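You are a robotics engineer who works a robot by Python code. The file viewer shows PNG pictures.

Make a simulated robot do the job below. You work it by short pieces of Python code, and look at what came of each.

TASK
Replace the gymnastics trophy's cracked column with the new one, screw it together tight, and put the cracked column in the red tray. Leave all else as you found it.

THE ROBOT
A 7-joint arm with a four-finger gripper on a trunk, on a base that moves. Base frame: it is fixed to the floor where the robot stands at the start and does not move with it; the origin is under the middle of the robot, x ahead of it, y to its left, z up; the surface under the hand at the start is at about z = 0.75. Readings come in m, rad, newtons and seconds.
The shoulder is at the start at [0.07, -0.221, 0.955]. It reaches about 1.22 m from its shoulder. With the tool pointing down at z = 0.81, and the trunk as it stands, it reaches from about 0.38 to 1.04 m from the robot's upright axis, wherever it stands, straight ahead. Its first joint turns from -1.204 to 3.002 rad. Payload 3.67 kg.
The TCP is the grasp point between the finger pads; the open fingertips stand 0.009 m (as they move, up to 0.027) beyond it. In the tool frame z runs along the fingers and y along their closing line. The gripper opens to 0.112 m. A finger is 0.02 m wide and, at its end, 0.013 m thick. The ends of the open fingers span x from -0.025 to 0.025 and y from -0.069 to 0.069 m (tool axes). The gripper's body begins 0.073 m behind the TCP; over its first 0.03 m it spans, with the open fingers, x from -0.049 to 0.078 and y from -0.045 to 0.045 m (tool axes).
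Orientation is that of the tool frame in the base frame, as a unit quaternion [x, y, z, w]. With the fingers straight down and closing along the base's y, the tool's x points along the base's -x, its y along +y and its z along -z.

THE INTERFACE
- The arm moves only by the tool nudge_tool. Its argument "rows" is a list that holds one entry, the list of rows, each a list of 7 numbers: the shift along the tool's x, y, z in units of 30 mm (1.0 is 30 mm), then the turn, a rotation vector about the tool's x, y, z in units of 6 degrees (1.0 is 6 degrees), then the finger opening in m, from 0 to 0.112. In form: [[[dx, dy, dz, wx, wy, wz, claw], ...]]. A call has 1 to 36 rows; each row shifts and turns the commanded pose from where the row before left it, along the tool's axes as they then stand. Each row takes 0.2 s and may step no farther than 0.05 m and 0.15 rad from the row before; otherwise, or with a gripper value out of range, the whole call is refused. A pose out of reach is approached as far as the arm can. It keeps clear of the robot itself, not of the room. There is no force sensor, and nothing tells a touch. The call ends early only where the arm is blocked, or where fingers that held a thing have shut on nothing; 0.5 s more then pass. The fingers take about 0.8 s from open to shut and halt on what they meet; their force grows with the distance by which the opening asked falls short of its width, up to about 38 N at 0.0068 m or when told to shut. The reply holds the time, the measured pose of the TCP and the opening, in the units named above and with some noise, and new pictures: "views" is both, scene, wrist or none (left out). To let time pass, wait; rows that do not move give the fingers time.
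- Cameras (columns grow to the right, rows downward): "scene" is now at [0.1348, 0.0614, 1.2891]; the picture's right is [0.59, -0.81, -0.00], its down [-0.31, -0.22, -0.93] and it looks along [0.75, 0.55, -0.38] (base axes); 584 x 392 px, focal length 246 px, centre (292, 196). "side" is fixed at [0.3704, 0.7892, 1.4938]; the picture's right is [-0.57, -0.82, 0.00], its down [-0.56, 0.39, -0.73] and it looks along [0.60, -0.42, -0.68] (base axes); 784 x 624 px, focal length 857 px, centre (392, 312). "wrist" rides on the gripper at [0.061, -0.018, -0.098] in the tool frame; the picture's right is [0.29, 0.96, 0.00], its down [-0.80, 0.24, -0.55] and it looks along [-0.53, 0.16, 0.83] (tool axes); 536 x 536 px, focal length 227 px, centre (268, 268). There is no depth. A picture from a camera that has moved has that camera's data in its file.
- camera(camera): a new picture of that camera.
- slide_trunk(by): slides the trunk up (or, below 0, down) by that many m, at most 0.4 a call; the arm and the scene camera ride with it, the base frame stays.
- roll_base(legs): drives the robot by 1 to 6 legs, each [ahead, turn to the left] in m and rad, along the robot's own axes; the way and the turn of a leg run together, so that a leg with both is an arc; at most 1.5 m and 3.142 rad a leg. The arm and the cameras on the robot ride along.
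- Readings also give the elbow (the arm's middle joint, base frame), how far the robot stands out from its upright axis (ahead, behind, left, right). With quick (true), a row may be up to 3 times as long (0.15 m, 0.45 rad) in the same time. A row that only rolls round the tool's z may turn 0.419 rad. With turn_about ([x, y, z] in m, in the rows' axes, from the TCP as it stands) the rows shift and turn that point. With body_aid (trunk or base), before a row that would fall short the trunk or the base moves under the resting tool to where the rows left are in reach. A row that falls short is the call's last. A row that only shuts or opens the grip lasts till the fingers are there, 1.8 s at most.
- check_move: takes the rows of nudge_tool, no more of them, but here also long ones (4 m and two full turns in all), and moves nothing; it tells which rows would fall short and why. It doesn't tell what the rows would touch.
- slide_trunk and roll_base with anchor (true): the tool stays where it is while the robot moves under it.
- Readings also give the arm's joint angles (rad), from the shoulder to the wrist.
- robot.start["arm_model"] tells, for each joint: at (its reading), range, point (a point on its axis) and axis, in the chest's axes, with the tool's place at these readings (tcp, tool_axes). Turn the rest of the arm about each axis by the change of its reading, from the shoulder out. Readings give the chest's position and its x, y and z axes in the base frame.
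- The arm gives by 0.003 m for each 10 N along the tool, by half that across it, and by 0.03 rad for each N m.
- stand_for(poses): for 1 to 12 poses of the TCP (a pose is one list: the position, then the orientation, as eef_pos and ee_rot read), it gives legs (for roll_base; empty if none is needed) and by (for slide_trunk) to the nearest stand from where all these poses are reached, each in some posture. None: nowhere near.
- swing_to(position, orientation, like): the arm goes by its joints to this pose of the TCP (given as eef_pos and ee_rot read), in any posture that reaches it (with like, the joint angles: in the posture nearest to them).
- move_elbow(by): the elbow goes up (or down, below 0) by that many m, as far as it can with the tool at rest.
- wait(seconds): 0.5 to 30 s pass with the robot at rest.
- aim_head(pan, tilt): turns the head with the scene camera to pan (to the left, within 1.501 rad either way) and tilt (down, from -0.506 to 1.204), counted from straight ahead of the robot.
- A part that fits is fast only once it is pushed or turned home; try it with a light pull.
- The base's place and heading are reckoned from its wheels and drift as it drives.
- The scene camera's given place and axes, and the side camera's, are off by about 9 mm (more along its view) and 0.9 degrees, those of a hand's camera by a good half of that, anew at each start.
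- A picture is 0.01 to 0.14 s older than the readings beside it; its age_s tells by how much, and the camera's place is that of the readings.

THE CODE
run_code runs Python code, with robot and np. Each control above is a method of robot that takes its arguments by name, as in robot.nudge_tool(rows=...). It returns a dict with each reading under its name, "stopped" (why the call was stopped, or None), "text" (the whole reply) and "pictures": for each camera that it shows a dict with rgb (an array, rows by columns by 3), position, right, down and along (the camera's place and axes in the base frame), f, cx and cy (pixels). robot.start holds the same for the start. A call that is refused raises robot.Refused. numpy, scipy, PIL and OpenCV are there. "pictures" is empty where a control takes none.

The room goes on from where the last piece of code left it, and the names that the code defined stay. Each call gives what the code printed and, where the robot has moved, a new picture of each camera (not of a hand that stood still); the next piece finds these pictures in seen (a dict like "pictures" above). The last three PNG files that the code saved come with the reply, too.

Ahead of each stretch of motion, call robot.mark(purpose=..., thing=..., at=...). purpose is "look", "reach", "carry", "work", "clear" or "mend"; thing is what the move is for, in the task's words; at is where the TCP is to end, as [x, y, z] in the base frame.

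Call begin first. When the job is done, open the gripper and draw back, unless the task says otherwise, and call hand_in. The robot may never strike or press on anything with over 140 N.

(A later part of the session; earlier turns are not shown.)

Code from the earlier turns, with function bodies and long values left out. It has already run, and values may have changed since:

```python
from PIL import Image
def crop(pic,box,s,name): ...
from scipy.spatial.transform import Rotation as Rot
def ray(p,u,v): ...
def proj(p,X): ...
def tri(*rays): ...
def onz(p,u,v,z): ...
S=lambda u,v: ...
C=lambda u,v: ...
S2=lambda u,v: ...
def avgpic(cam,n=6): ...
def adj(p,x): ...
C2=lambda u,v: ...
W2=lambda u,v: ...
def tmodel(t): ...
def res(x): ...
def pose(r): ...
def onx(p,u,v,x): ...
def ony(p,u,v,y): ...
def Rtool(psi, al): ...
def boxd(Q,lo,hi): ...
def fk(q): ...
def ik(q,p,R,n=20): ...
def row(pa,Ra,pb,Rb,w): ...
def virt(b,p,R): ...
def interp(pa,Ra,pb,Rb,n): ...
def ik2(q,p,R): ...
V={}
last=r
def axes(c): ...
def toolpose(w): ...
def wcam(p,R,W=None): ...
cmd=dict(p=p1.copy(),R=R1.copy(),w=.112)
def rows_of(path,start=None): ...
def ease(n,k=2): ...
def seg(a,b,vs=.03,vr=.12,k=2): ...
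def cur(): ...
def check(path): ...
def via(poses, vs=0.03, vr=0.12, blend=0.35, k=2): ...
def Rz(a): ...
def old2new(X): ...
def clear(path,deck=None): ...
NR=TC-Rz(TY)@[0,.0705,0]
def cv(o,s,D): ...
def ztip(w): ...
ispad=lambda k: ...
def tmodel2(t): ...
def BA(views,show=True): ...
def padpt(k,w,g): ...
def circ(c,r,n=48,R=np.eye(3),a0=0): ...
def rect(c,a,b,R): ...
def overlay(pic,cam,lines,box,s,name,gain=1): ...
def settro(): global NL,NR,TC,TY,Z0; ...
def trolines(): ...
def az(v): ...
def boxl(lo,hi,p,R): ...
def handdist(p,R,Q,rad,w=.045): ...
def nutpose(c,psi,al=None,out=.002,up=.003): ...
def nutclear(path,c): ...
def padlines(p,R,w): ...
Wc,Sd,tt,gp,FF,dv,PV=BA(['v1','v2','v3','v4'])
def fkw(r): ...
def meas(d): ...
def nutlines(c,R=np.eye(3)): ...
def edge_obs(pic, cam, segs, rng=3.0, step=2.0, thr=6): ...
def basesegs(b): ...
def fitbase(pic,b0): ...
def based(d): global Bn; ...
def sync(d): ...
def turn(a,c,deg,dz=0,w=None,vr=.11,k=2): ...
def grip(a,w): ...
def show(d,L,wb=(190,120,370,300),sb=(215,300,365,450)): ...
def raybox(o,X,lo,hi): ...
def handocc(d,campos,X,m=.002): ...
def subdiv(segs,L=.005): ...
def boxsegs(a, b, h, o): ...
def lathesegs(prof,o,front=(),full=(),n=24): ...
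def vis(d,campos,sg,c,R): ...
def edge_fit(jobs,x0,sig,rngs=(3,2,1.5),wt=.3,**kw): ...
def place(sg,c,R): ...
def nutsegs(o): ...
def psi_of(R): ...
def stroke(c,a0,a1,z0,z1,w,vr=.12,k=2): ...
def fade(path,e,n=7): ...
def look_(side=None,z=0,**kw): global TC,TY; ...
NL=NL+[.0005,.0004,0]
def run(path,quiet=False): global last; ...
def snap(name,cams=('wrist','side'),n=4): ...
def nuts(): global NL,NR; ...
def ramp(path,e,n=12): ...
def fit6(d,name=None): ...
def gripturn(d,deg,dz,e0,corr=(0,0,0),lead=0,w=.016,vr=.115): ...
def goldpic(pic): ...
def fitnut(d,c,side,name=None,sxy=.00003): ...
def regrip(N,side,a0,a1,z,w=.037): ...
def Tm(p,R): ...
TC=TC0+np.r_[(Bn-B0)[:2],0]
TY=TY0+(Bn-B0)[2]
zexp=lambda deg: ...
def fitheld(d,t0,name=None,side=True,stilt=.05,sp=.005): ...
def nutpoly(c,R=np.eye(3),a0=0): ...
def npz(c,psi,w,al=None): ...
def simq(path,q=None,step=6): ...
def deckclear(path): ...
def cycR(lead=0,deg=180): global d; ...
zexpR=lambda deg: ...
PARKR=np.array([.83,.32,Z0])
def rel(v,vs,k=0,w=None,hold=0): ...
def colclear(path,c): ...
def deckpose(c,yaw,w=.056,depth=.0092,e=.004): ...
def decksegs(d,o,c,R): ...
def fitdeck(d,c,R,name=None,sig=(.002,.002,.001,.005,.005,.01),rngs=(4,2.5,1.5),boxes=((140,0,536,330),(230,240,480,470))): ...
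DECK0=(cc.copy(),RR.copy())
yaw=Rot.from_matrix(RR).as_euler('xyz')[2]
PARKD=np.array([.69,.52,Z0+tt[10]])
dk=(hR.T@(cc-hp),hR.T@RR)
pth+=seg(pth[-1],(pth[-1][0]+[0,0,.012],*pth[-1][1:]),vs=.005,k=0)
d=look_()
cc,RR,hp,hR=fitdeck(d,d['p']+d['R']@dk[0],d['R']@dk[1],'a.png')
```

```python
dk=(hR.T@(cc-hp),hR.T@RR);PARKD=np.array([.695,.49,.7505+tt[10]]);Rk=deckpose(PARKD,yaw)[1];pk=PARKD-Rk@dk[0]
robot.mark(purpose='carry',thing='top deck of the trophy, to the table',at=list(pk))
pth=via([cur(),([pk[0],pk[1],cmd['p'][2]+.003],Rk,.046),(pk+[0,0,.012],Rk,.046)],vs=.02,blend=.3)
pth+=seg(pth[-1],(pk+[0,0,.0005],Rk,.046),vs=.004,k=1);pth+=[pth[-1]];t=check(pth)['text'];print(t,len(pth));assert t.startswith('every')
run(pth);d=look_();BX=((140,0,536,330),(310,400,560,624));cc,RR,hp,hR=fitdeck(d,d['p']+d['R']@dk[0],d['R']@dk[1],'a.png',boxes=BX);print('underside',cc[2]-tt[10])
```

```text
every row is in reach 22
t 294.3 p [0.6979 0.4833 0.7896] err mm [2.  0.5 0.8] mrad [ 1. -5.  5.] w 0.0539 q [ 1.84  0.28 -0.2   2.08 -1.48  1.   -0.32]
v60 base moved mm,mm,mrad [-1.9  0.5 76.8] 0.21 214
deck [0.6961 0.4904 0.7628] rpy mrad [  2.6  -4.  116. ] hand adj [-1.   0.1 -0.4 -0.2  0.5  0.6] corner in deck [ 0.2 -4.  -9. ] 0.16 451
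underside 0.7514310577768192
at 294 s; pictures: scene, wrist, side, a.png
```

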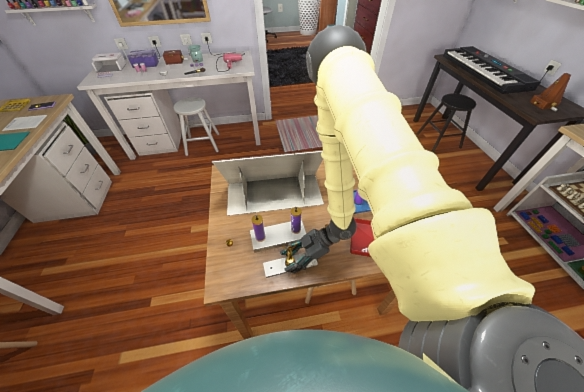

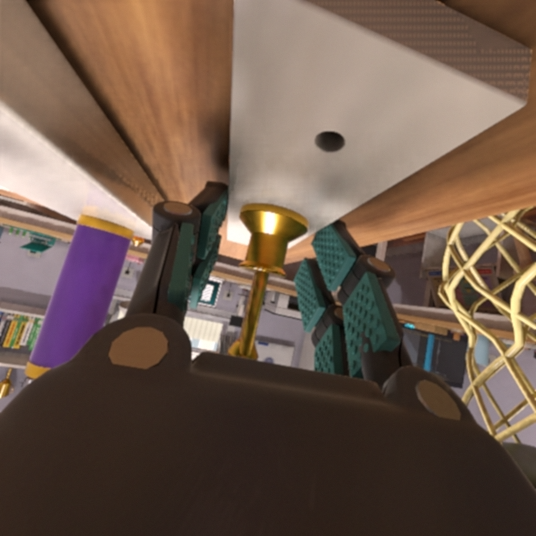

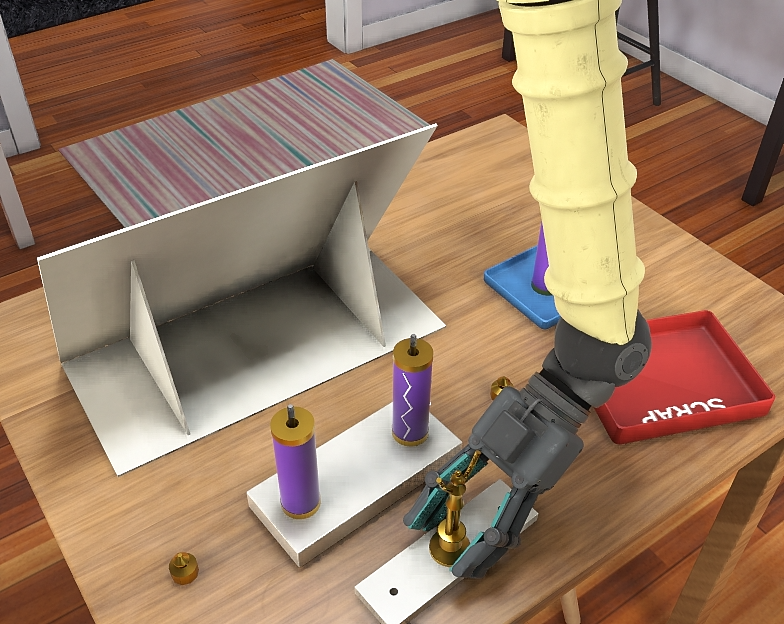

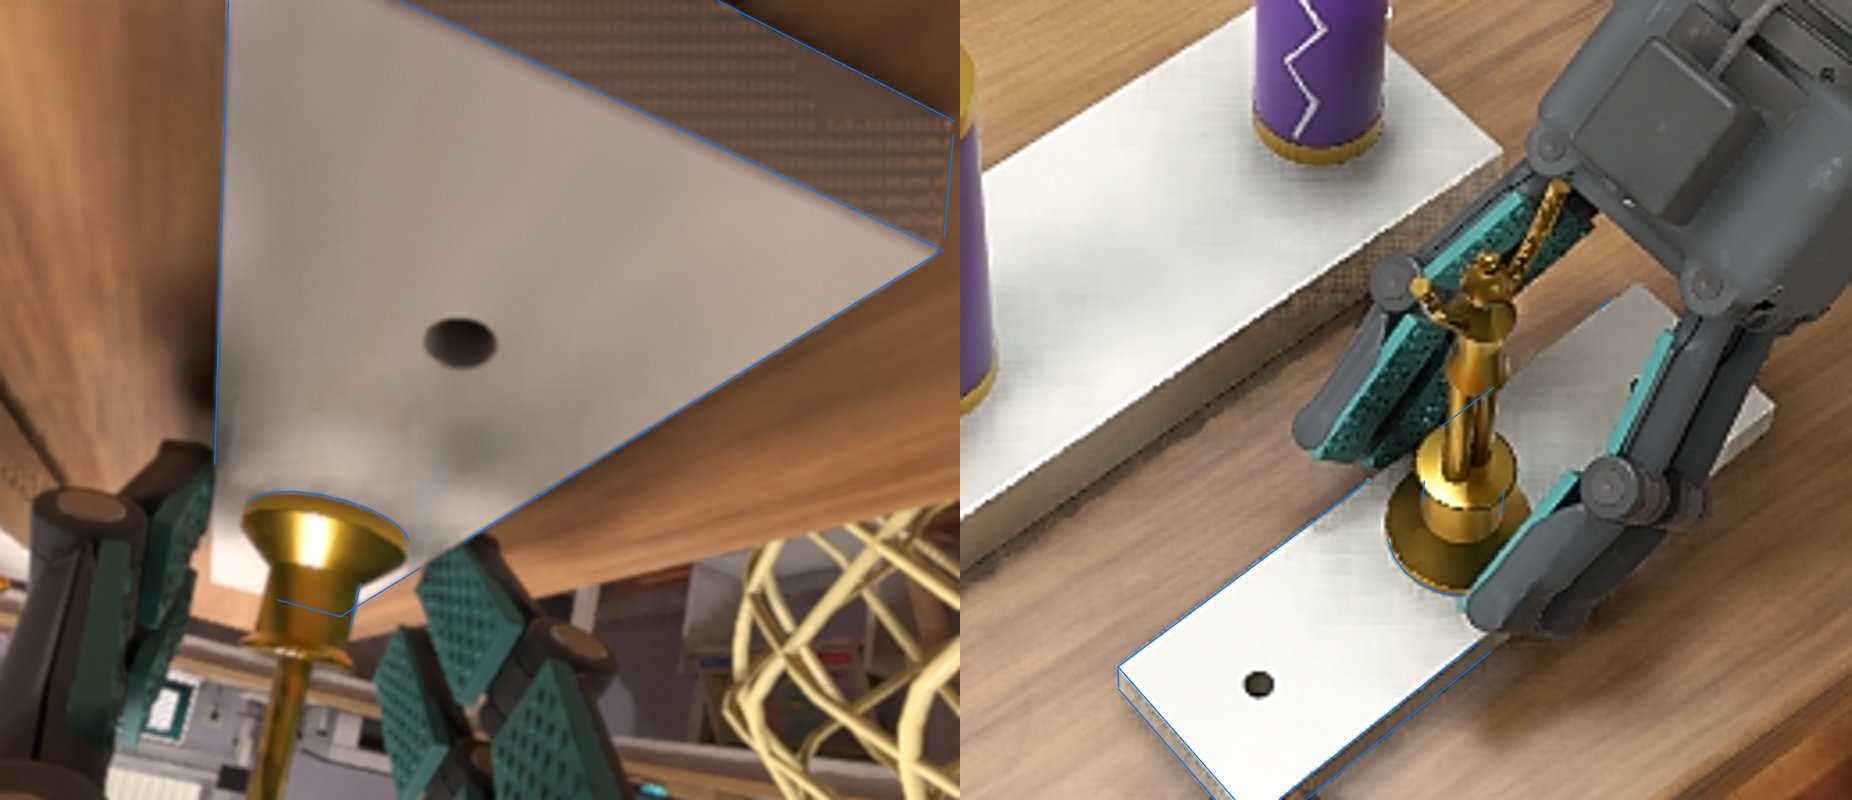

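```python
robot.mark(purpose='clear',thing='top deck of the trophy',at=list(cmd['p']+[0,-.06,.06]))
pth=rel([0,0,-.001],.002);run(pth+grip(pth[-1],.07));d=look_();cc,RR,hp,hR=fitdeck(d,cc,RR,boxes=BX);DP=(cc.copy(),Rot.from_matrix(RR).as_euler('xyz')[2])
TC,TY=DECK0[0].copy(),0.1065;nuts();HC=tt[9]-tt[10]-tt[6];ZB=Z0+tt[6];print(NL,NR,HC,ZB)
Rc=Rtool(276,0);pc=np.array([NR[0],NR[1],ZB+HC-.018])
pth=via([cur(),(cmd['p']+Rz(yaw)@[0,-.075,.06],cmd['R'],.07),([.76,.39,.97],Rtool(276,20),.066),(pc+[0,0,.085],Rc,.06)],vs=.03)
def rodclear(path):
    Q=np.array([N+[0,0,z] for N in (NL,NR) for z in (.011,-.03,-.06,-.1)]);return round(min(handdist(p,R,Q,np.array([.003,.02,.02,.02]*2),w) for p,R,w in path),4)
t=check(pth+[(pc,Rc,.06),(pc+[0,0,.17],Rc,.06)])['text'];print(t,clear(pth,DP),rodclear(pth),nutclear(pth,PARKR))
assert t.startswith('every') and clear(pth,DP)[0]>.01 and rodclear(pth)>.015
robot.mark(purpose='reach',thing='cracked column',at=list(pc))
run(pth);d=look_()
def collines(b,R=np.eye(3)): return [circ(b+R@[0,0,z],.02,R=R) for z in (0,HC)]
show(d,trolines()[2:]+collines(np.r_[NR[:2],ZB])+collines(np.r_[NL[:2],ZB])+[circ(N+[0,0,.0115],.0015) for N in (NL,NR)],wb=(140,60,420,360),sb=(260,220,480,530))
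```

```text
t 295.0 p [0.6975 0.4832 0.7878] err mm [-0.6  0.2 -0.8] mrad [-1. -1. -0.] w 0.0696 q [ 1.83  0.28 -0.2   2.08 -1.48  1.   -0.32]
v61 base moved mm,mm,mrad [-1.9  0.5 77.2] 0.25 214
deck [0.6961 0.4901 0.7618] rpy mrad [  1.6  -2.8 114.9] hand adj [-1.2 -0.5 -0.1 -0.1  0.4  0.5] corner in deck [-0.4 -4.3 -9.2] 0.15 364
[0.8104 0.5881 0.9092] [0.8253 0.4493 0.9092] 0.12158867696015332 0.7761855872834584
every row is in reach (np.float64(0.0152), np.float64(0.1224)) 0.0193 0.0762
t 298.1 p [0.8241 0.4509 0.9636] err mm [-1.1  1.6 -1.1] mrad [-1.  5. -1.] w 0.0605 q [ 2.24 -0.3  -0.41  2.11 -1.94  0.55  0.62]
v62 base moved mm,mm,mrad [-2.2  0.6 73.1] 0.27 216
at 298 s; pictures: scene, wrist, side, a.png
```

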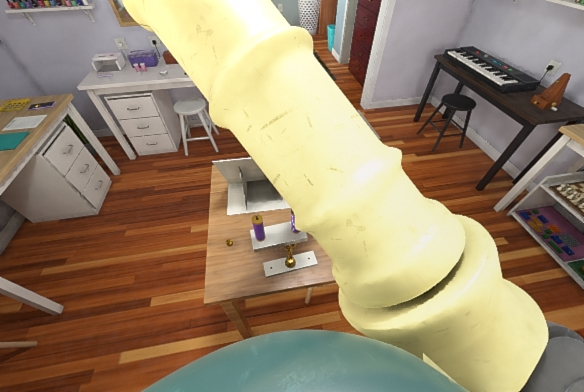

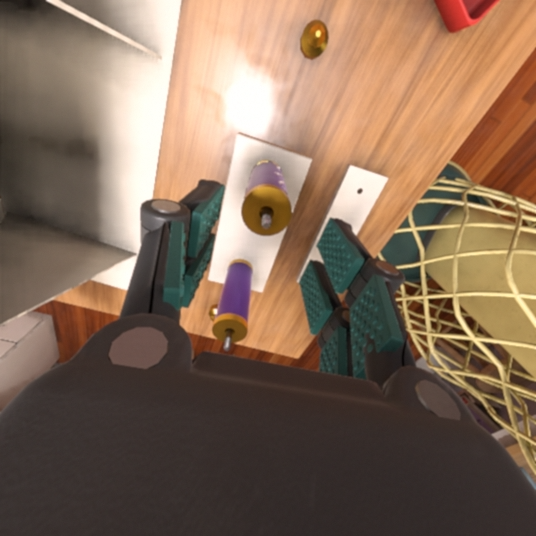

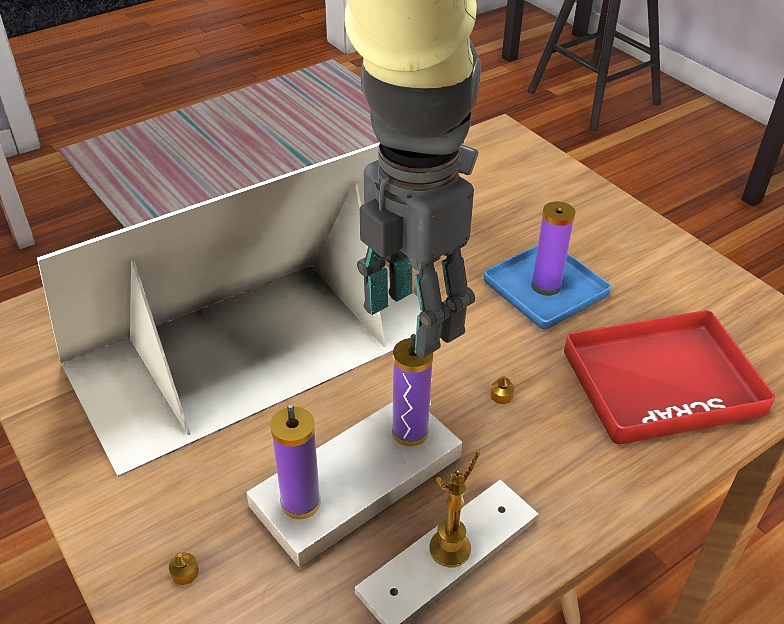

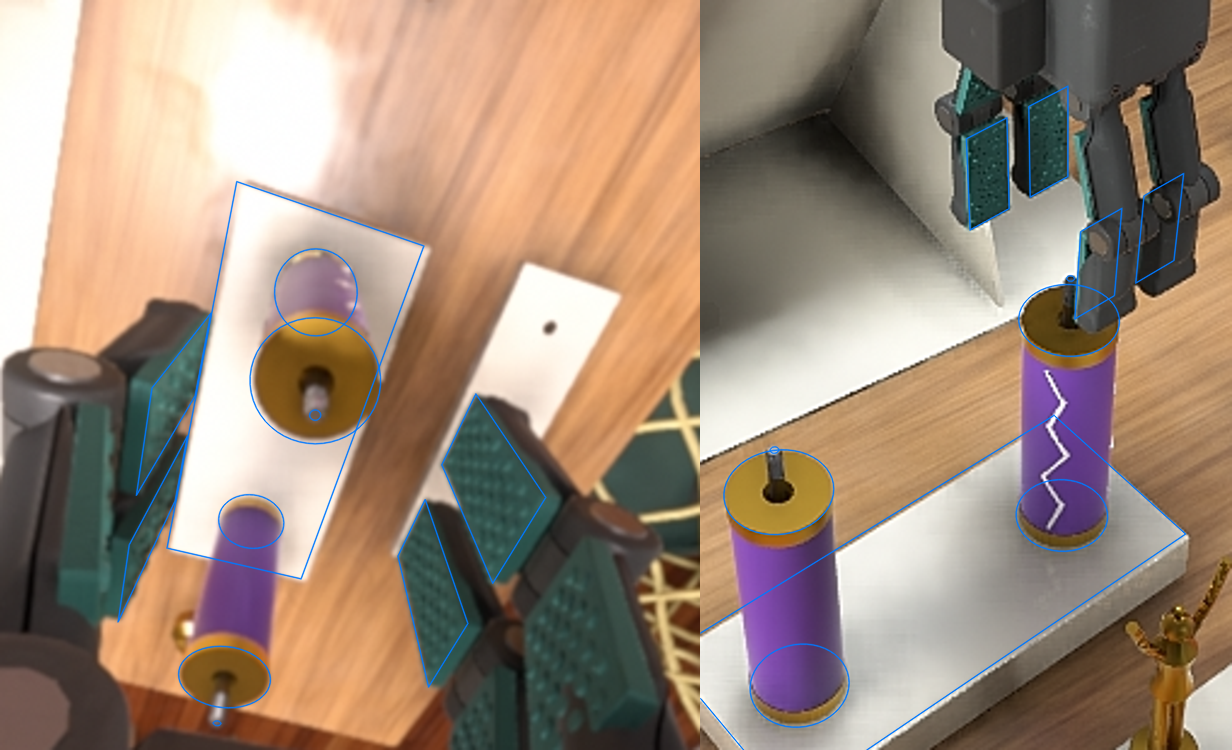

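```python
RC=.0193;RT=.0187
def colsegs(d,o,b,R=np.eye(3),top=True):
    ol=R.T@(o-b);sg=lathesegs([((RT,.01),(RT,HC-.01))],ol,front=[(RC,0)],n=30)
    A=np.arctan2(ol[1],ol[0])+np.linspace(1.5,2*np.pi-1.5,18);Pp=np.c_[RC*np.cos(A),RC*np.sin(A),0*A+HC];sg+=list(zip(Pp,Pp[1:]))
    sg+=lathesegs([],ol,front=[(RC,HC)],n=30)
    return vis(d,o,sg,b,R)
def fitcol(d,b,name=None,boxes=((200,100,360,330),(360,310,470,460)),sz=.0003,stilt=.002,useside=True,sxy=.003):
    cam0=wcam(d['p'],d['R'],Wc);sw=colsegs(d,cam0['position'],b);ss=colsegs(d,Sd['position'],b)
    P_=lambda x:(b+x[:3],Rot.from_rotvec([x[3],x[4],0]).as_matrix());Hd=lambda x:(d['p']+x[5:8],Rot.from_rotvec(x[8:11]).as_matrix()@d['R'])
    f=lambda x:(wcam(*Hd(x),Wc),place(sw,*P_(x)));g=lambda x:(Sd,place(ss,*P_(x)))
    x,e,n=edge_fit([(d['wrist'],f)]+[(d['side'],g)]*useside,np.zeros(11),[sxy,sxy,sz,stilt,stilt]+[.0006]*3+[.002]*3,rngs=(4,2.5,1.5),step=1.5)
    if name:
        a=overlay(d['wrist'],f(x)[0],[np.array(s) for s in f(x)[1]],boxes[0],800/(boxes[0][3]-boxes[0][1]),None);b_=overlay(d['side'],Sd,[np.array(s) for s in g(x)[1]],boxes[1],800/(boxes[1][3]-boxes[1][1]),None);h=min(len(a),len(b_))
        Image.fromarray(np.hstack([a[:h],b_[:h]])).save(name)
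    cc,RR=P_(x);hp,hR=Hd(x)
    print('col',cc,'tilt',(x[3:5]*1e3).round(1),'hand adj',(x[5:]*1e3).round(1),'top in tool',(hR.T@(cc+RR@[0,0,HC]-hp)*1e3).round(1),'bottom',(hR.T@(cc-hp)*1e3).round(1),e,n)
    return cc,RR,hp,hR
cb,_,hp,hR=fitcol(d,np.r_[NR[:2],ZB],'b.png');COL0=cb.copy();cmd.update(p=hp,R=hR)
pc=cb+[0,0,HC-.018];pth=seg(cur(),(pc,Rc,.052),vs=.018,k=3);run(pth+[pth[-1]]);d=look_();cb,_,hp,hR=fitcol(d,cb,'a.png')
```

```text
col [0.8253 0.4485 0.7761] tilt [-0.1 -0.6] hand adj [-0.   0.1  0.  -0.2  0.  -0. ] top in tool [ 1.8 -0.9 66.6] bottom [  1.8  -1.6 188.2] 0.24 247
t 300.0 p [0.8241 0.4475 0.8806] err mm [-1.2 -1.   0.9] mrad [-6. -4. -1.] w 0.0515 q [ 2.15 -0.11 -0.26  2.06 -1.94  0.3   0.57]
v63 base moved mm,mm,mrad [-2.2  0.6 72.3] 0.3 215
col [0.8256 0.4484 0.7762] tilt [-0.8 -0. ] hand adj [-0.2 -0.6 -0.2  0.1  0.1  0. ] top in tool [ -1.7  -1.5 -17. ] bottom [ -2.2  -1.1 104.6] 0.21 169
at 300 s; pictures: scene, wrist, side, b.png, a.png
```

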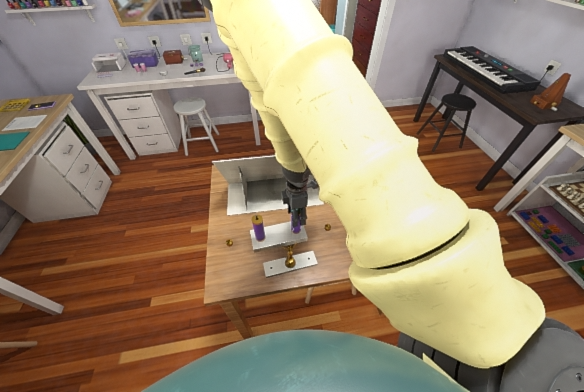

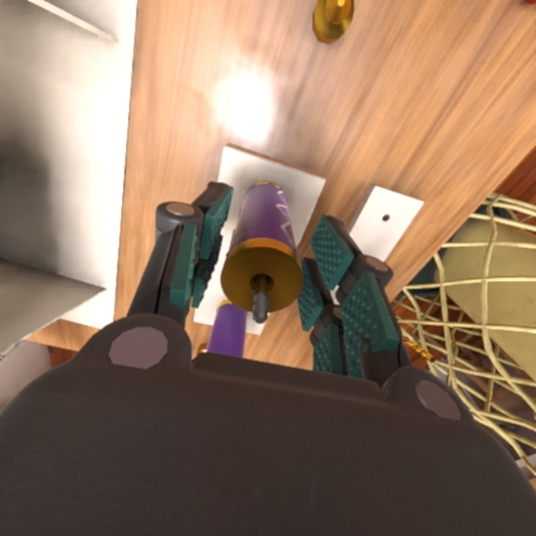

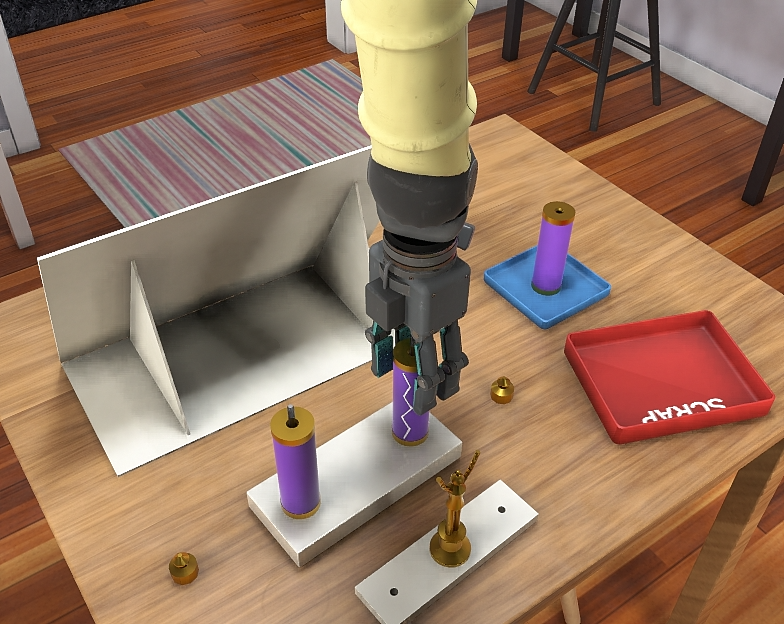

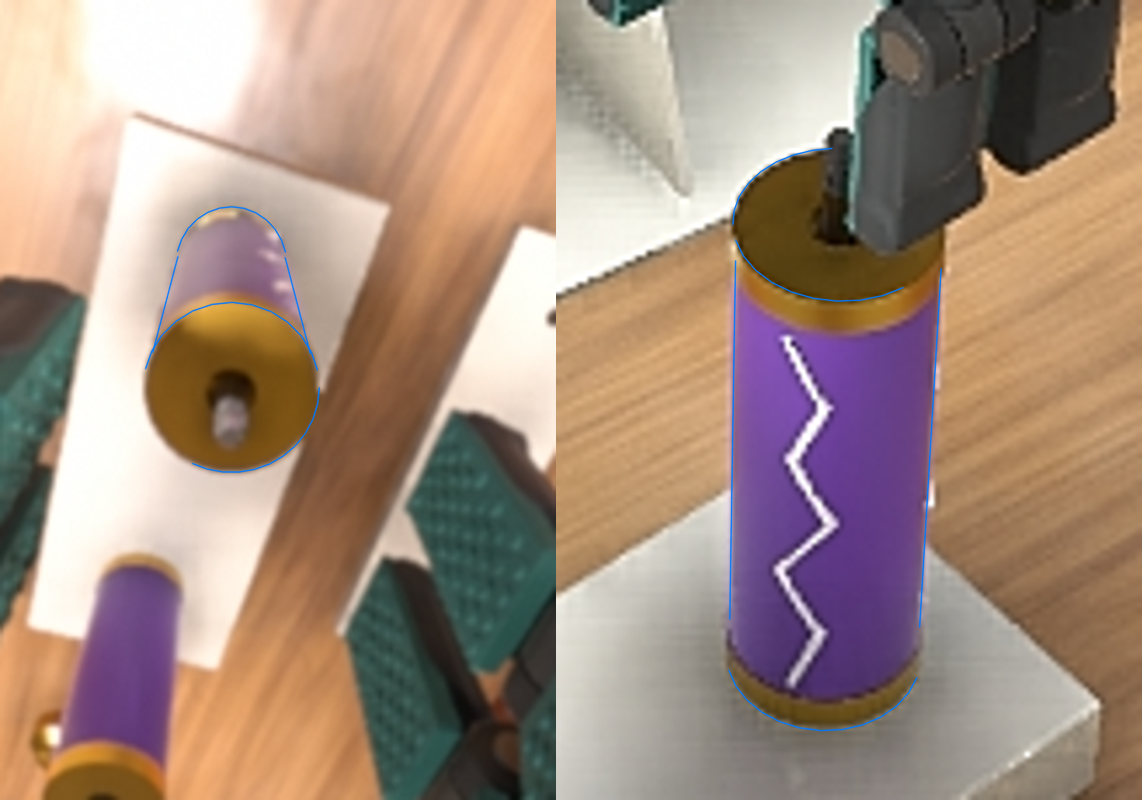

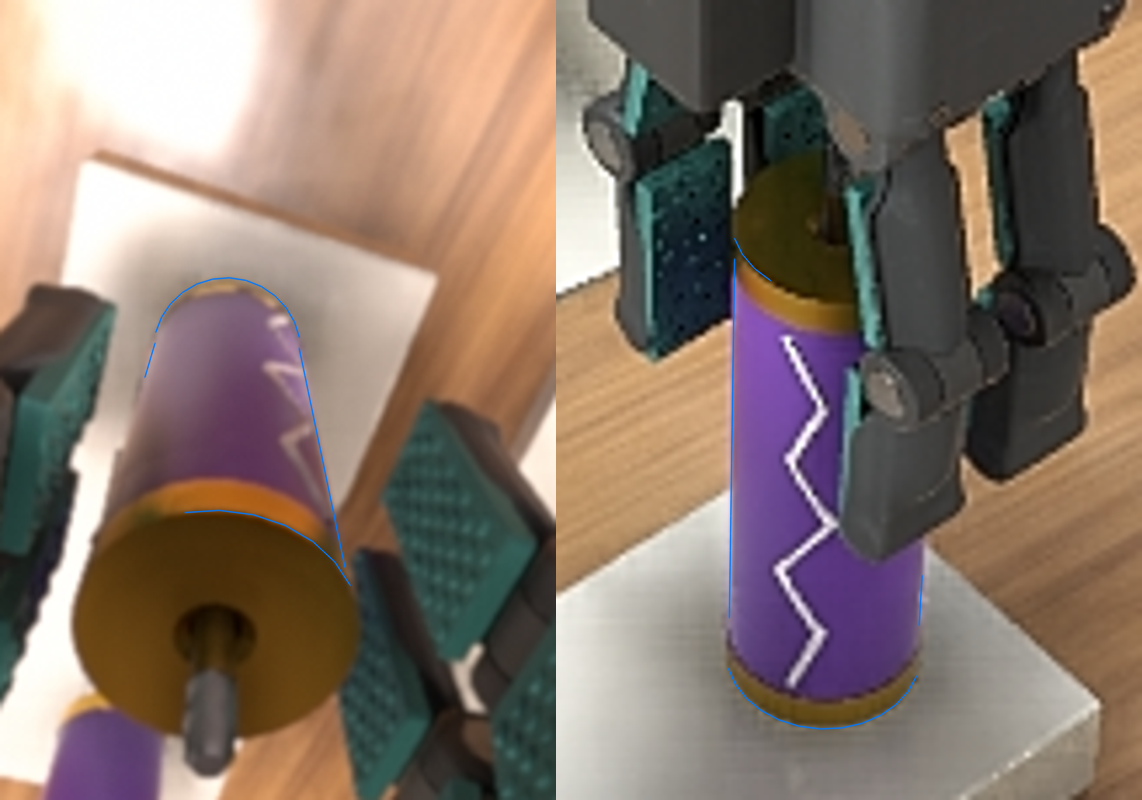

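```python
COL0=(COL0+cb)/2
pth=seg(cur(),(cmd['p']+cmd['R']@[-.0016,-.0013,0],Rc,.045),vs=.003,k=0);pth+=[pth[-1]];run(pth+grip(pth[-1],.029))
d=look_();cb,_,hp,hR=fitcol(d,cb);gC=d['name'];ck=hR.T@(cb-hp)
rs=[onz(Sd,*S2(*uv),Z0+.026) for uv in [(395,612),(955,522),(1220,868),(598,992)]];RED=np.mean(rs,0);print('red tray',rs,RED)
robot.mark(purpose='carry',thing='cracked column, to the red tray',at=[RED[0],RED[1],.753+ck[2]])
cmd.update(p=hp,R=hR)
run(seg(cur(),(COL0+[0,0,.07]-Rc@ck,Rc,.029),vs=.01,k=3));d=look_();cb,_,hp,hR=fitcol(d,d['p']+d['R']@ck,'a.png',boxes=((200,100,360,330),(360,270,470,460)),sz=.002,stilt=.01)
```

```text
t 301.4 p [0.8255 0.4484 0.8805] err mm [-0.2 -0.4 -0.5] mrad [8. 4. 0.] w 0.0346 q [ 2.14 -0.11 -0.27  2.05 -1.95  0.31  0.57]
v64 base moved mm,mm,mrad [-2.3  0.6 72.2] 0.3 215
col [0.8256 0.4485 0.7762] tilt [0.5 0.5] hand adj [ 0.1  0.2  0.2 -0.7 -0.4  0. ] top in tool [ -0.5   0.4 -16.9] bottom [  0.4   0.1 104.7] 0.31 168
red tray [array([0.8459, 0.2065, 0.7784]), array([0.7823, 0.0355, 0.7784]), array([0.6458, 0.0835, 0.7784]), array([0.7076, 0.2593, 0.7784])] [0.7454 0.1462 0.7784]
t 303.8 p [0.8257 0.4504 0.9501] err mm [ 0.1  1.5 -0.7] mrad [-6. -3. -2.] w 0.0346 q [ 2.25 -0.21 -0.33  2.1  -2.03  0.43  0.67]
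v65 base moved mm,mm,mrad [-2.1  0.5 73.8] 0.3 217
col [0.8258 0.4493 0.8462] tilt [-4.2  0. ] hand adj [ 0.2  0.2 -0.   0.1 -0.1  0. ] top in tool [  0.2   0.1 -17.7] bottom [  0.1   0.5 103.9] 0.23 160
at 304 s; pictures: scene, wrist, side, a.png
```

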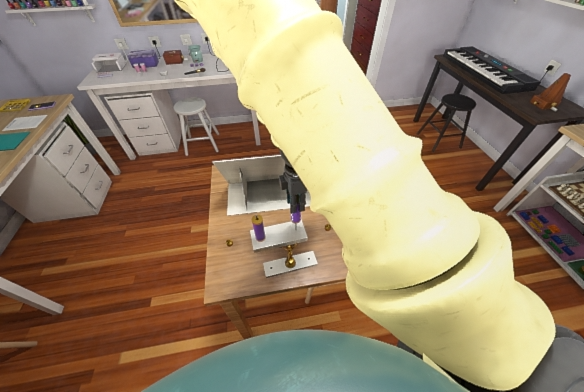

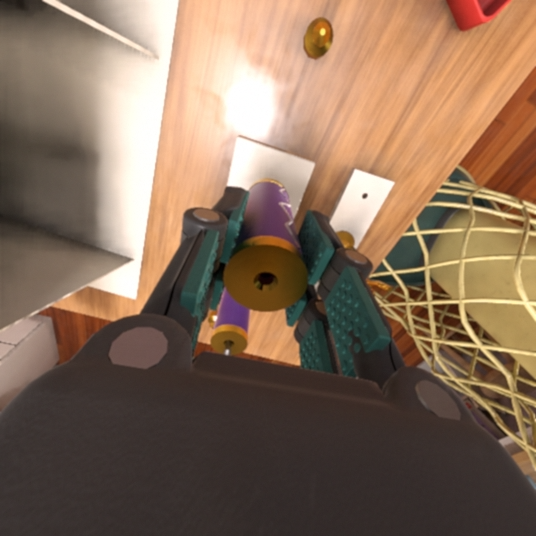

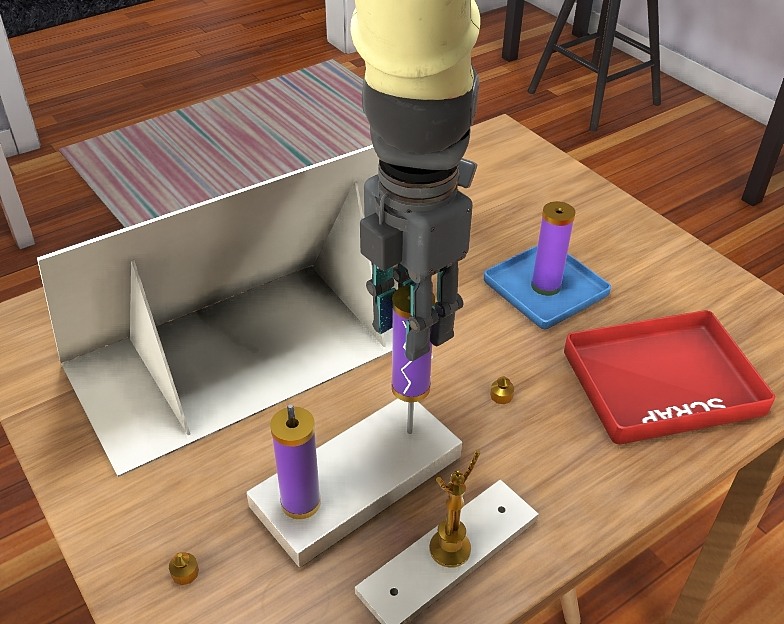

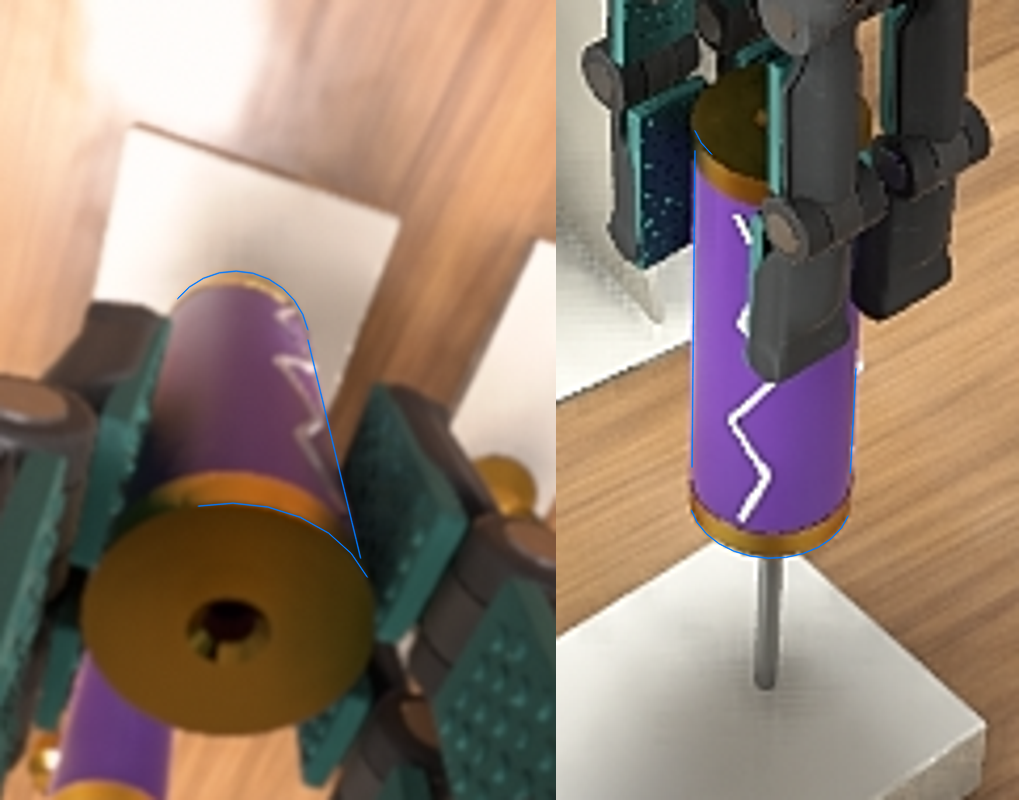

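```python
run(rel([0,-.0005,.068],.012,3));d=look_();cb,_,hp,hR=fitcol(d,d['p']+d['R']@ck,sz=.002,stilt=.01);REFC=dict(v=d['name'],cb=cb.copy(),hp=hp,hR=hR)
pk=np.array([RED[0],RED[1],.7535])-Rc@ck
pth=rel([0,0,.022],.008,1)
pth+=via([pth[-1],(pth[-1][0]+[-.005,-.02,.012],Rc,.029),([pk[0],pk[1],.99],Rc,.029),(pk+[0,0,.015],Rc,.029)],vs=.032,blend=.45)
pth+=seg(pth[-1],(pk,Rc,.029),vs=.005,k=1);pth+=[pth[-1]];t=check(pth)['text'];print(t,len(pth));assert t.startswith('every')
run(pth);d=look_();cb,_,hp,hR=fitcol(d,d['p']+d['R']@ck,'a.png',boxes=((200,100,360,330),(560,240,784,450)),sz=.002,stilt=.01)
```

```text
t 305.9 p [0.8256 0.4504 1.0178] err mm [-0.1  1.1 -0.3] mrad [-1. -1.  2.] w 0.0346 q [ 2.38 -0.22 -0.34  2.13 -2.23  0.48  0.84]
v66 base moved mm,mm,mrad [-2.1  0.5 74.6] 0.26 217
col [0.8259 0.4489 0.9144] tilt [-10.2   2.2] hand adj [ 0.3  0.3 -0.  -0.   0.   0. ] top in tool [ -0.    0.1 -18. ] bottom [  0.6   0.8 103.6] 0.2 176
every row is in reach 26
t 311.4 p [0.7464 0.1474 0.8577] err mm [ 0.9  0.7 -0.5] mrad [-1. -2. -0.] w 0.0346 q [ 2.29  0.6  -0.48  2.13 -2.35  0.02  0.26]
v67 base moved mm,mm,mrad [-1.9  0.5 76.5] 0.19 217
col [0.7445 0.1489 0.7533] tilt [9.1 8.5] hand adj [ 0.1 -0.1  0.1 -0.6 -0.3  0. ] top in tool [ -0.5   0.6 -17.2] bottom [ -1.8   1.8 104.4] 0.26 139
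at 311 s; pictures: scene, wrist, side, a.png
```

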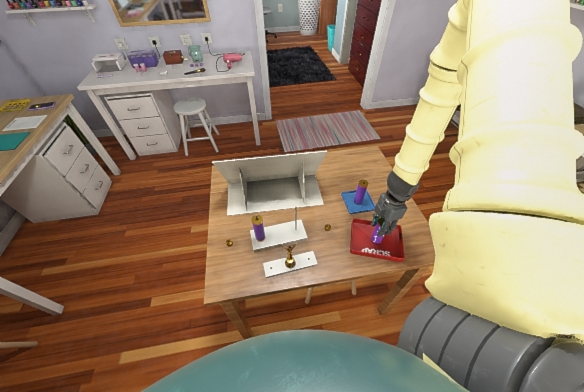

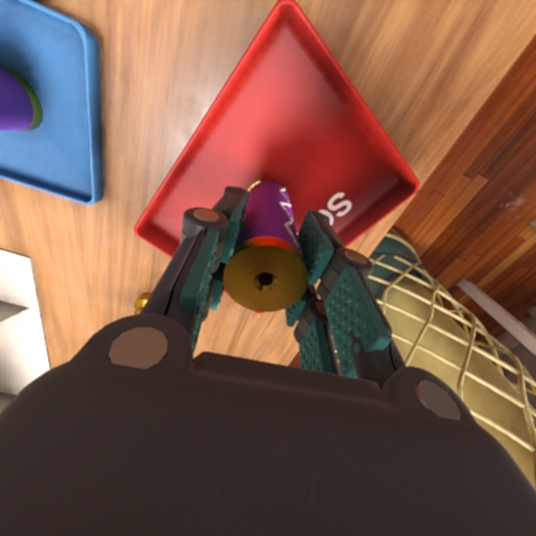

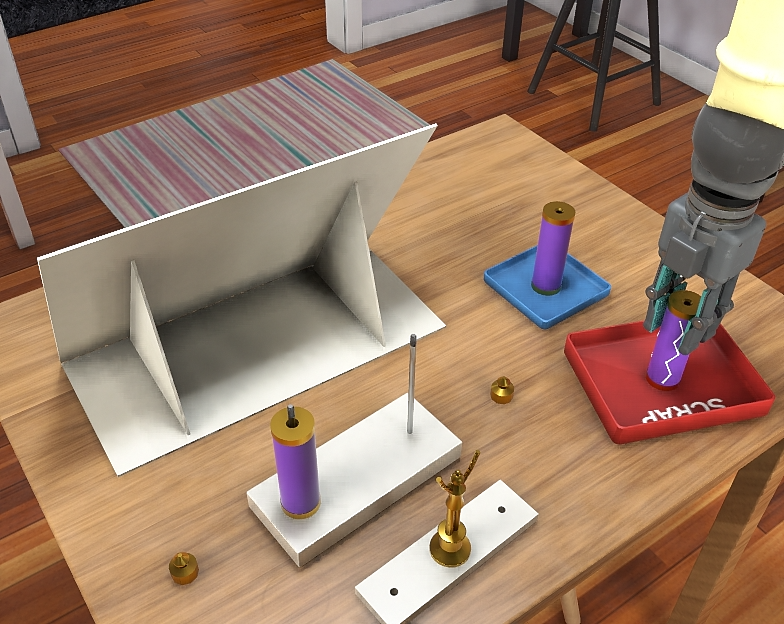

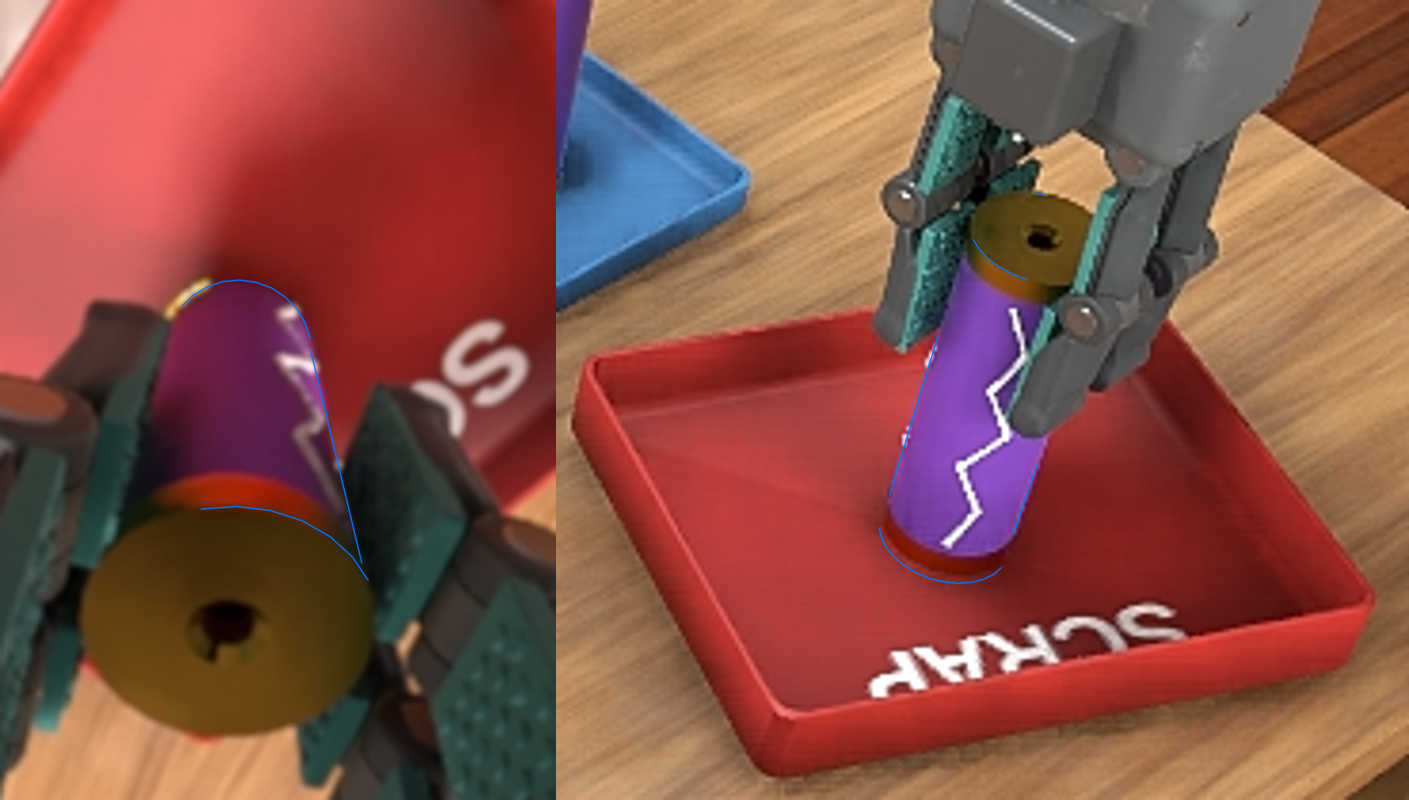

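```python
robot.mark(purpose='clear',thing='cracked column',at=list(cmd['p']+[0,0,.075]))
pth=rel([0,0,-.0015],.002);run(pth+grip(pth[-1],.06));d=look_()
a=np.hstack([overlay(V[v]['wrist'],None,[],(200,160,340,320),4,None) for v in ['v67',d['name']]]);Image.fromarray(a).save('b.png')
NC=onz(Sd,*S2(357,123),.7535+HC);NC[2]=.7535;print(NC)
pn=NC+[0,0,HC-.018]
pth=via([cur(),(cmd['p']+[0,0,.085],Rc,.06),(pn+[0,0,.065],Rc,.06)],vs=.025,blend=.3)
t=check(pth+[(pn,Rc,.06)])['text'];print(t,colclear(pth,cb),colclear(pth,NC));assert t.startswith('every') and colclear(pth,cb)>.006
robot.mark(purpose='reach',thing='new column',at=list(pn))
run(pth);d=look_();cb,_,hp,hR=fitcol(d,NC,'a.png',boxes=((200,100,360,330),(480,130,640,330)),sz=.002)
```

```text
t 312.7 p [0.7457 0.1474 0.857 ] err mm [-0.4 -0.   0.9] mrad [-0.  1. -1.] w 0.06 q [ 2.29  0.6  -0.48  2.13 -2.35  0.02  0.26]
v68 base moved mm,mm,mrad [-1.9  0.5 76.5] 0.19 217
[0.9442 0.1525 0.7535]
every row is in reach 0.0085 0.0125
t 315.7 p [0.9456 0.1531 0.9207] err mm [ 1.4  0.7 -1.4] mrad [-0.  1.  0.] w 0.06 q [ 2.12  0.27 -0.59  1.73 -2.39  0.54  0.59]
v69 base moved mm,mm,mrad [-1.9  0.5 76.6] 0.19 217
col [0.9452 0.1513 0.7526] tilt [-0.5  0.2] hand adj [-0.3 -0.1 -0.1  0.2 -0.1 -0. ] top in tool [ 1.4  0.4 46.4] bottom [  1.6   0.3 168. ] 0.27 233
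at 316 s; pictures: scene, wrist, side, b.png, a.png
```

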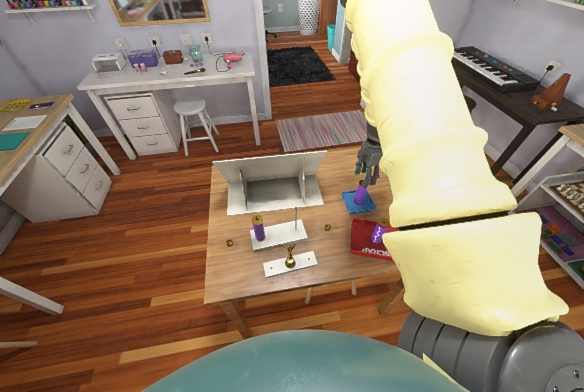

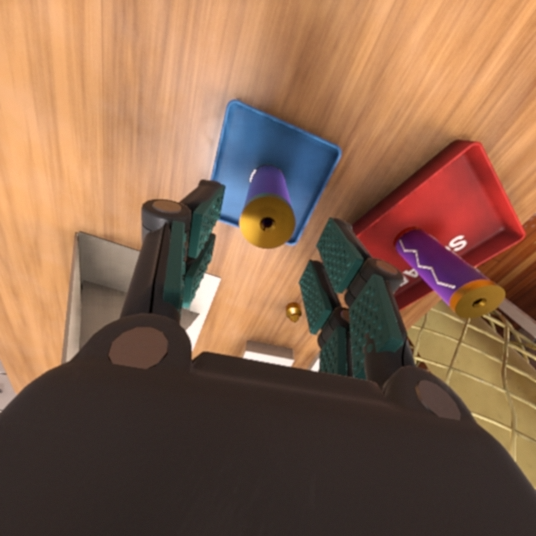

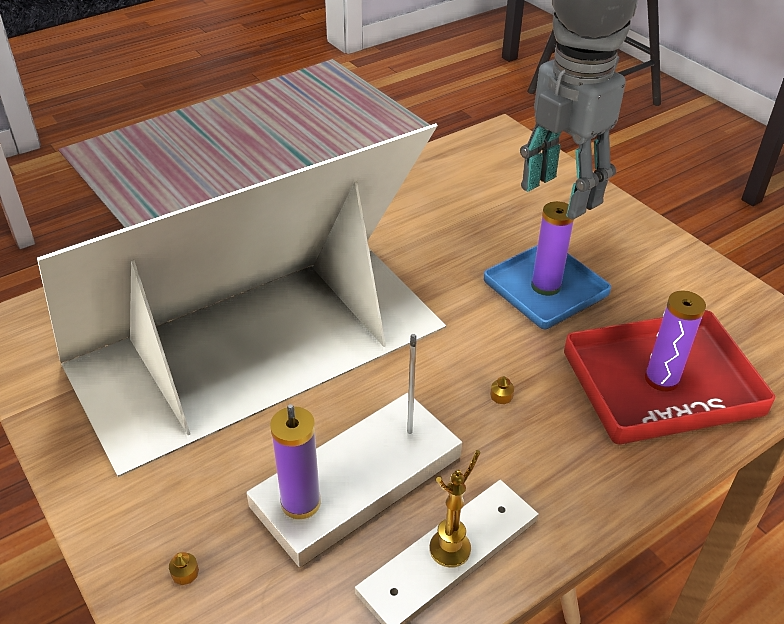

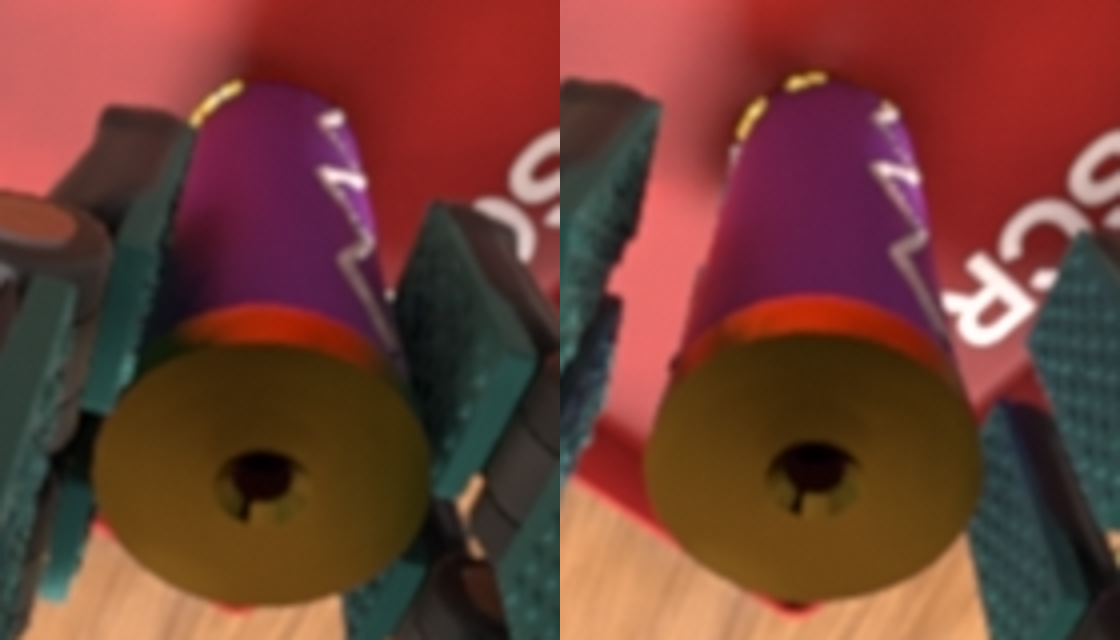

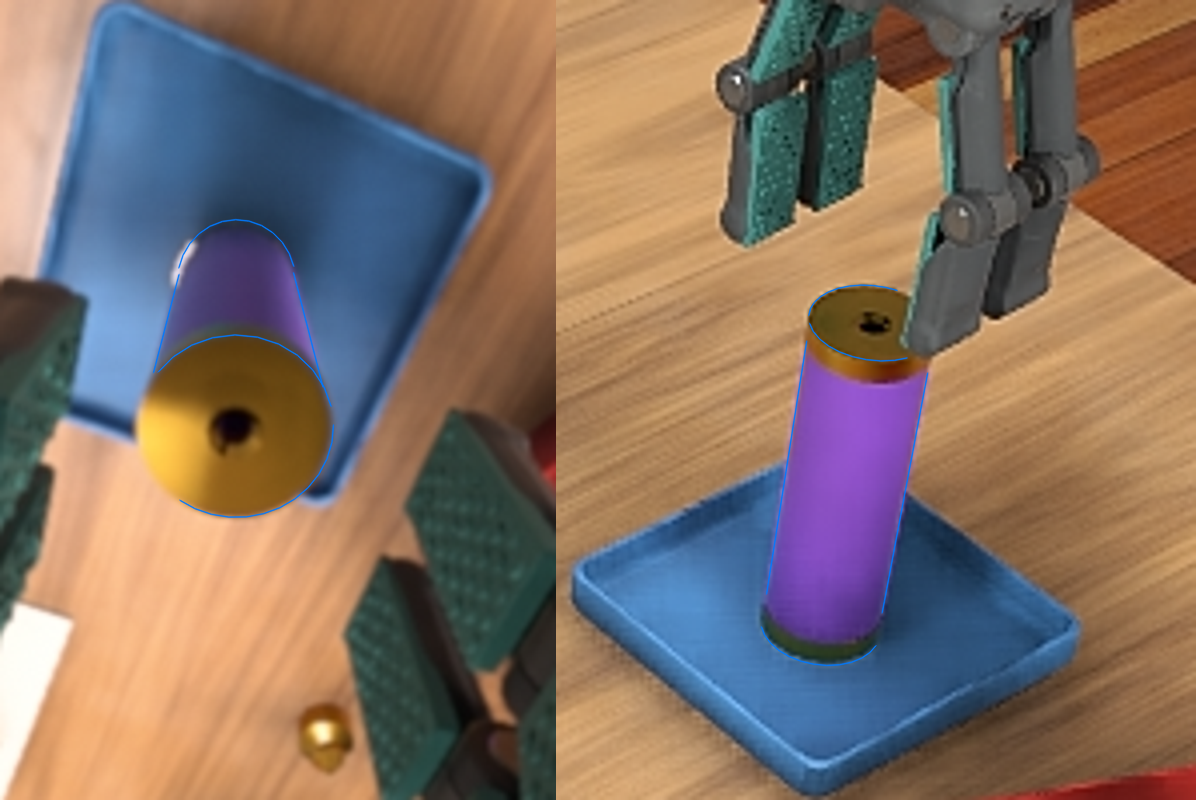

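```python
NC=cb.copy();cmd.update(p=hp,R=hR);pn=NC+[0,0,HC-.0185]
pth=seg(cur(),(pn,Rc,.052),vs=.018,k=3);run(pth+[pth[-1]]);d=look_();cb,_,hp,hR=fitcol(d,NC)
t=hR.T@(cb+[0,0,.09]-hp);assert np.hypot(t[0],t[1])<.004
pth=seg(cur(),(cmd['p']+cmd['R']@[t[0],t[1],0],Rc,.043),vs=.003,k=0);pth+=[pth[-1]];run(pth+grip(pth[-1],.029))
d=look_();cb,RR,hp,hR=fitcol(d,NC,stilt=.006);ck=hR.T@(cb-hp);assert abs(last['gripper_width']-.0346)<.0015
robot.mark(purpose='carry',thing='new column, onto the bare rod',at=list(COL0-Rc@ck))
top=np.r_[COL0[:2],.9206]-Rc@ck
pth=via([cur(),(cmd['p']+[0,0,.06],Rc,.029),([.87,.30,top[2]+.03],Rc,.029),(top+[0,0,.03],Rc,.029),(top+[0,0,.007],Rc,.029)],vs=.028,blend=.4,k=3)
pth+=[pth[-1]];t=check(pth)['text'];print(t,clear(pth,DP));assert t.startswith('every') and min(clear(pth,DP))>.03
run(pth);d=look_();cb,RR,hp,hR=fitcol(d,d['p']+d['R']@ck,'a.png',boxes=((200,100,360,330),(360,220,470,400)),sz=.001,stilt=.01);print(REFC['cb'],COL0)
a=np.hstack([overlay(V[v]['wrist'],None,[],(200,110,340,320),4,None) for v in [REFC['v'],d['name']]]);Image.fromarray(a).save('b.png')
a=np.hstack([overlay(V[v]['side'],None,[],(380,300,445,385),9,None) for v in [REFC['v'],d['name']]]);Image.fromarray(a).save('c.png')
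```

```text
t 317.3 p [0.9447 0.1514 0.8567] err mm [-0.5  0.   1. ] mrad [-0.  3. -0.] w 0.0529 q [ 2.03  0.33 -0.52  1.68 -2.36  0.48  0.56]
v70 base moved mm,mm,mrad [-1.9  0.5 76.6] 0.19 217
col [0.9458 0.1513 0.7527] tilt [-0.1  0. ] hand adj [-0.1 -0.3 -0.  -0.3  0.  -0. ] top in tool [ -0.7  -1.1 -17.4] bottom [ -0.6  -1.5 104.2] 0.27 163
t 318.7 p [0.9436 0.1519 0.8561] err mm [-2.4  0.2 -0.9] mrad [ 2. -5.  1.] w 0.0347 q [ 2.03  0.33 -0.52  1.68 -2.36  0.47  0.55]
v71 base moved mm,mm,mrad [-1.9  0.5 76.6] 0.19 217
col [0.9444 0.1509 0.7527] tilt [-0.  -1.5] hand adj [ 0.2 -0.1 -0.1 -0.3  0.1  0. ] top in tool [  0.6  -0.2 -18.1] bottom [  0.7   0.3 103.4] 0.26 148
every row is in reach (np.float64(0.141), np.float64(0.0907))
t 323.1 p [0.8266 0.4515 1.0315] err mm [0.9 2.3 0.4] mrad [-7.  4.  2.] w 0.0347 q [ 2.4  -0.25 -0.36  2.13 -2.23  0.53  0.85]
v72 base moved mm,mm,mrad [-2.1  0.5 74.4] 0.27 217
col [0.8257 0.451  0.9279] tilt [-5.5  8.6] hand adj [ 0.1  0.3  0.1 -0.1 -0.1  0. ] top in tool [  0.2   0.1 -17.5] bottom [  0.2   0.6 104. ] 0.2 185
[0.8259 0.4489 0.9144] [0.8255 0.4484 0.7762]
at 323 s; pictures: scene, wrist, side, a.png, b.png, c.png
```

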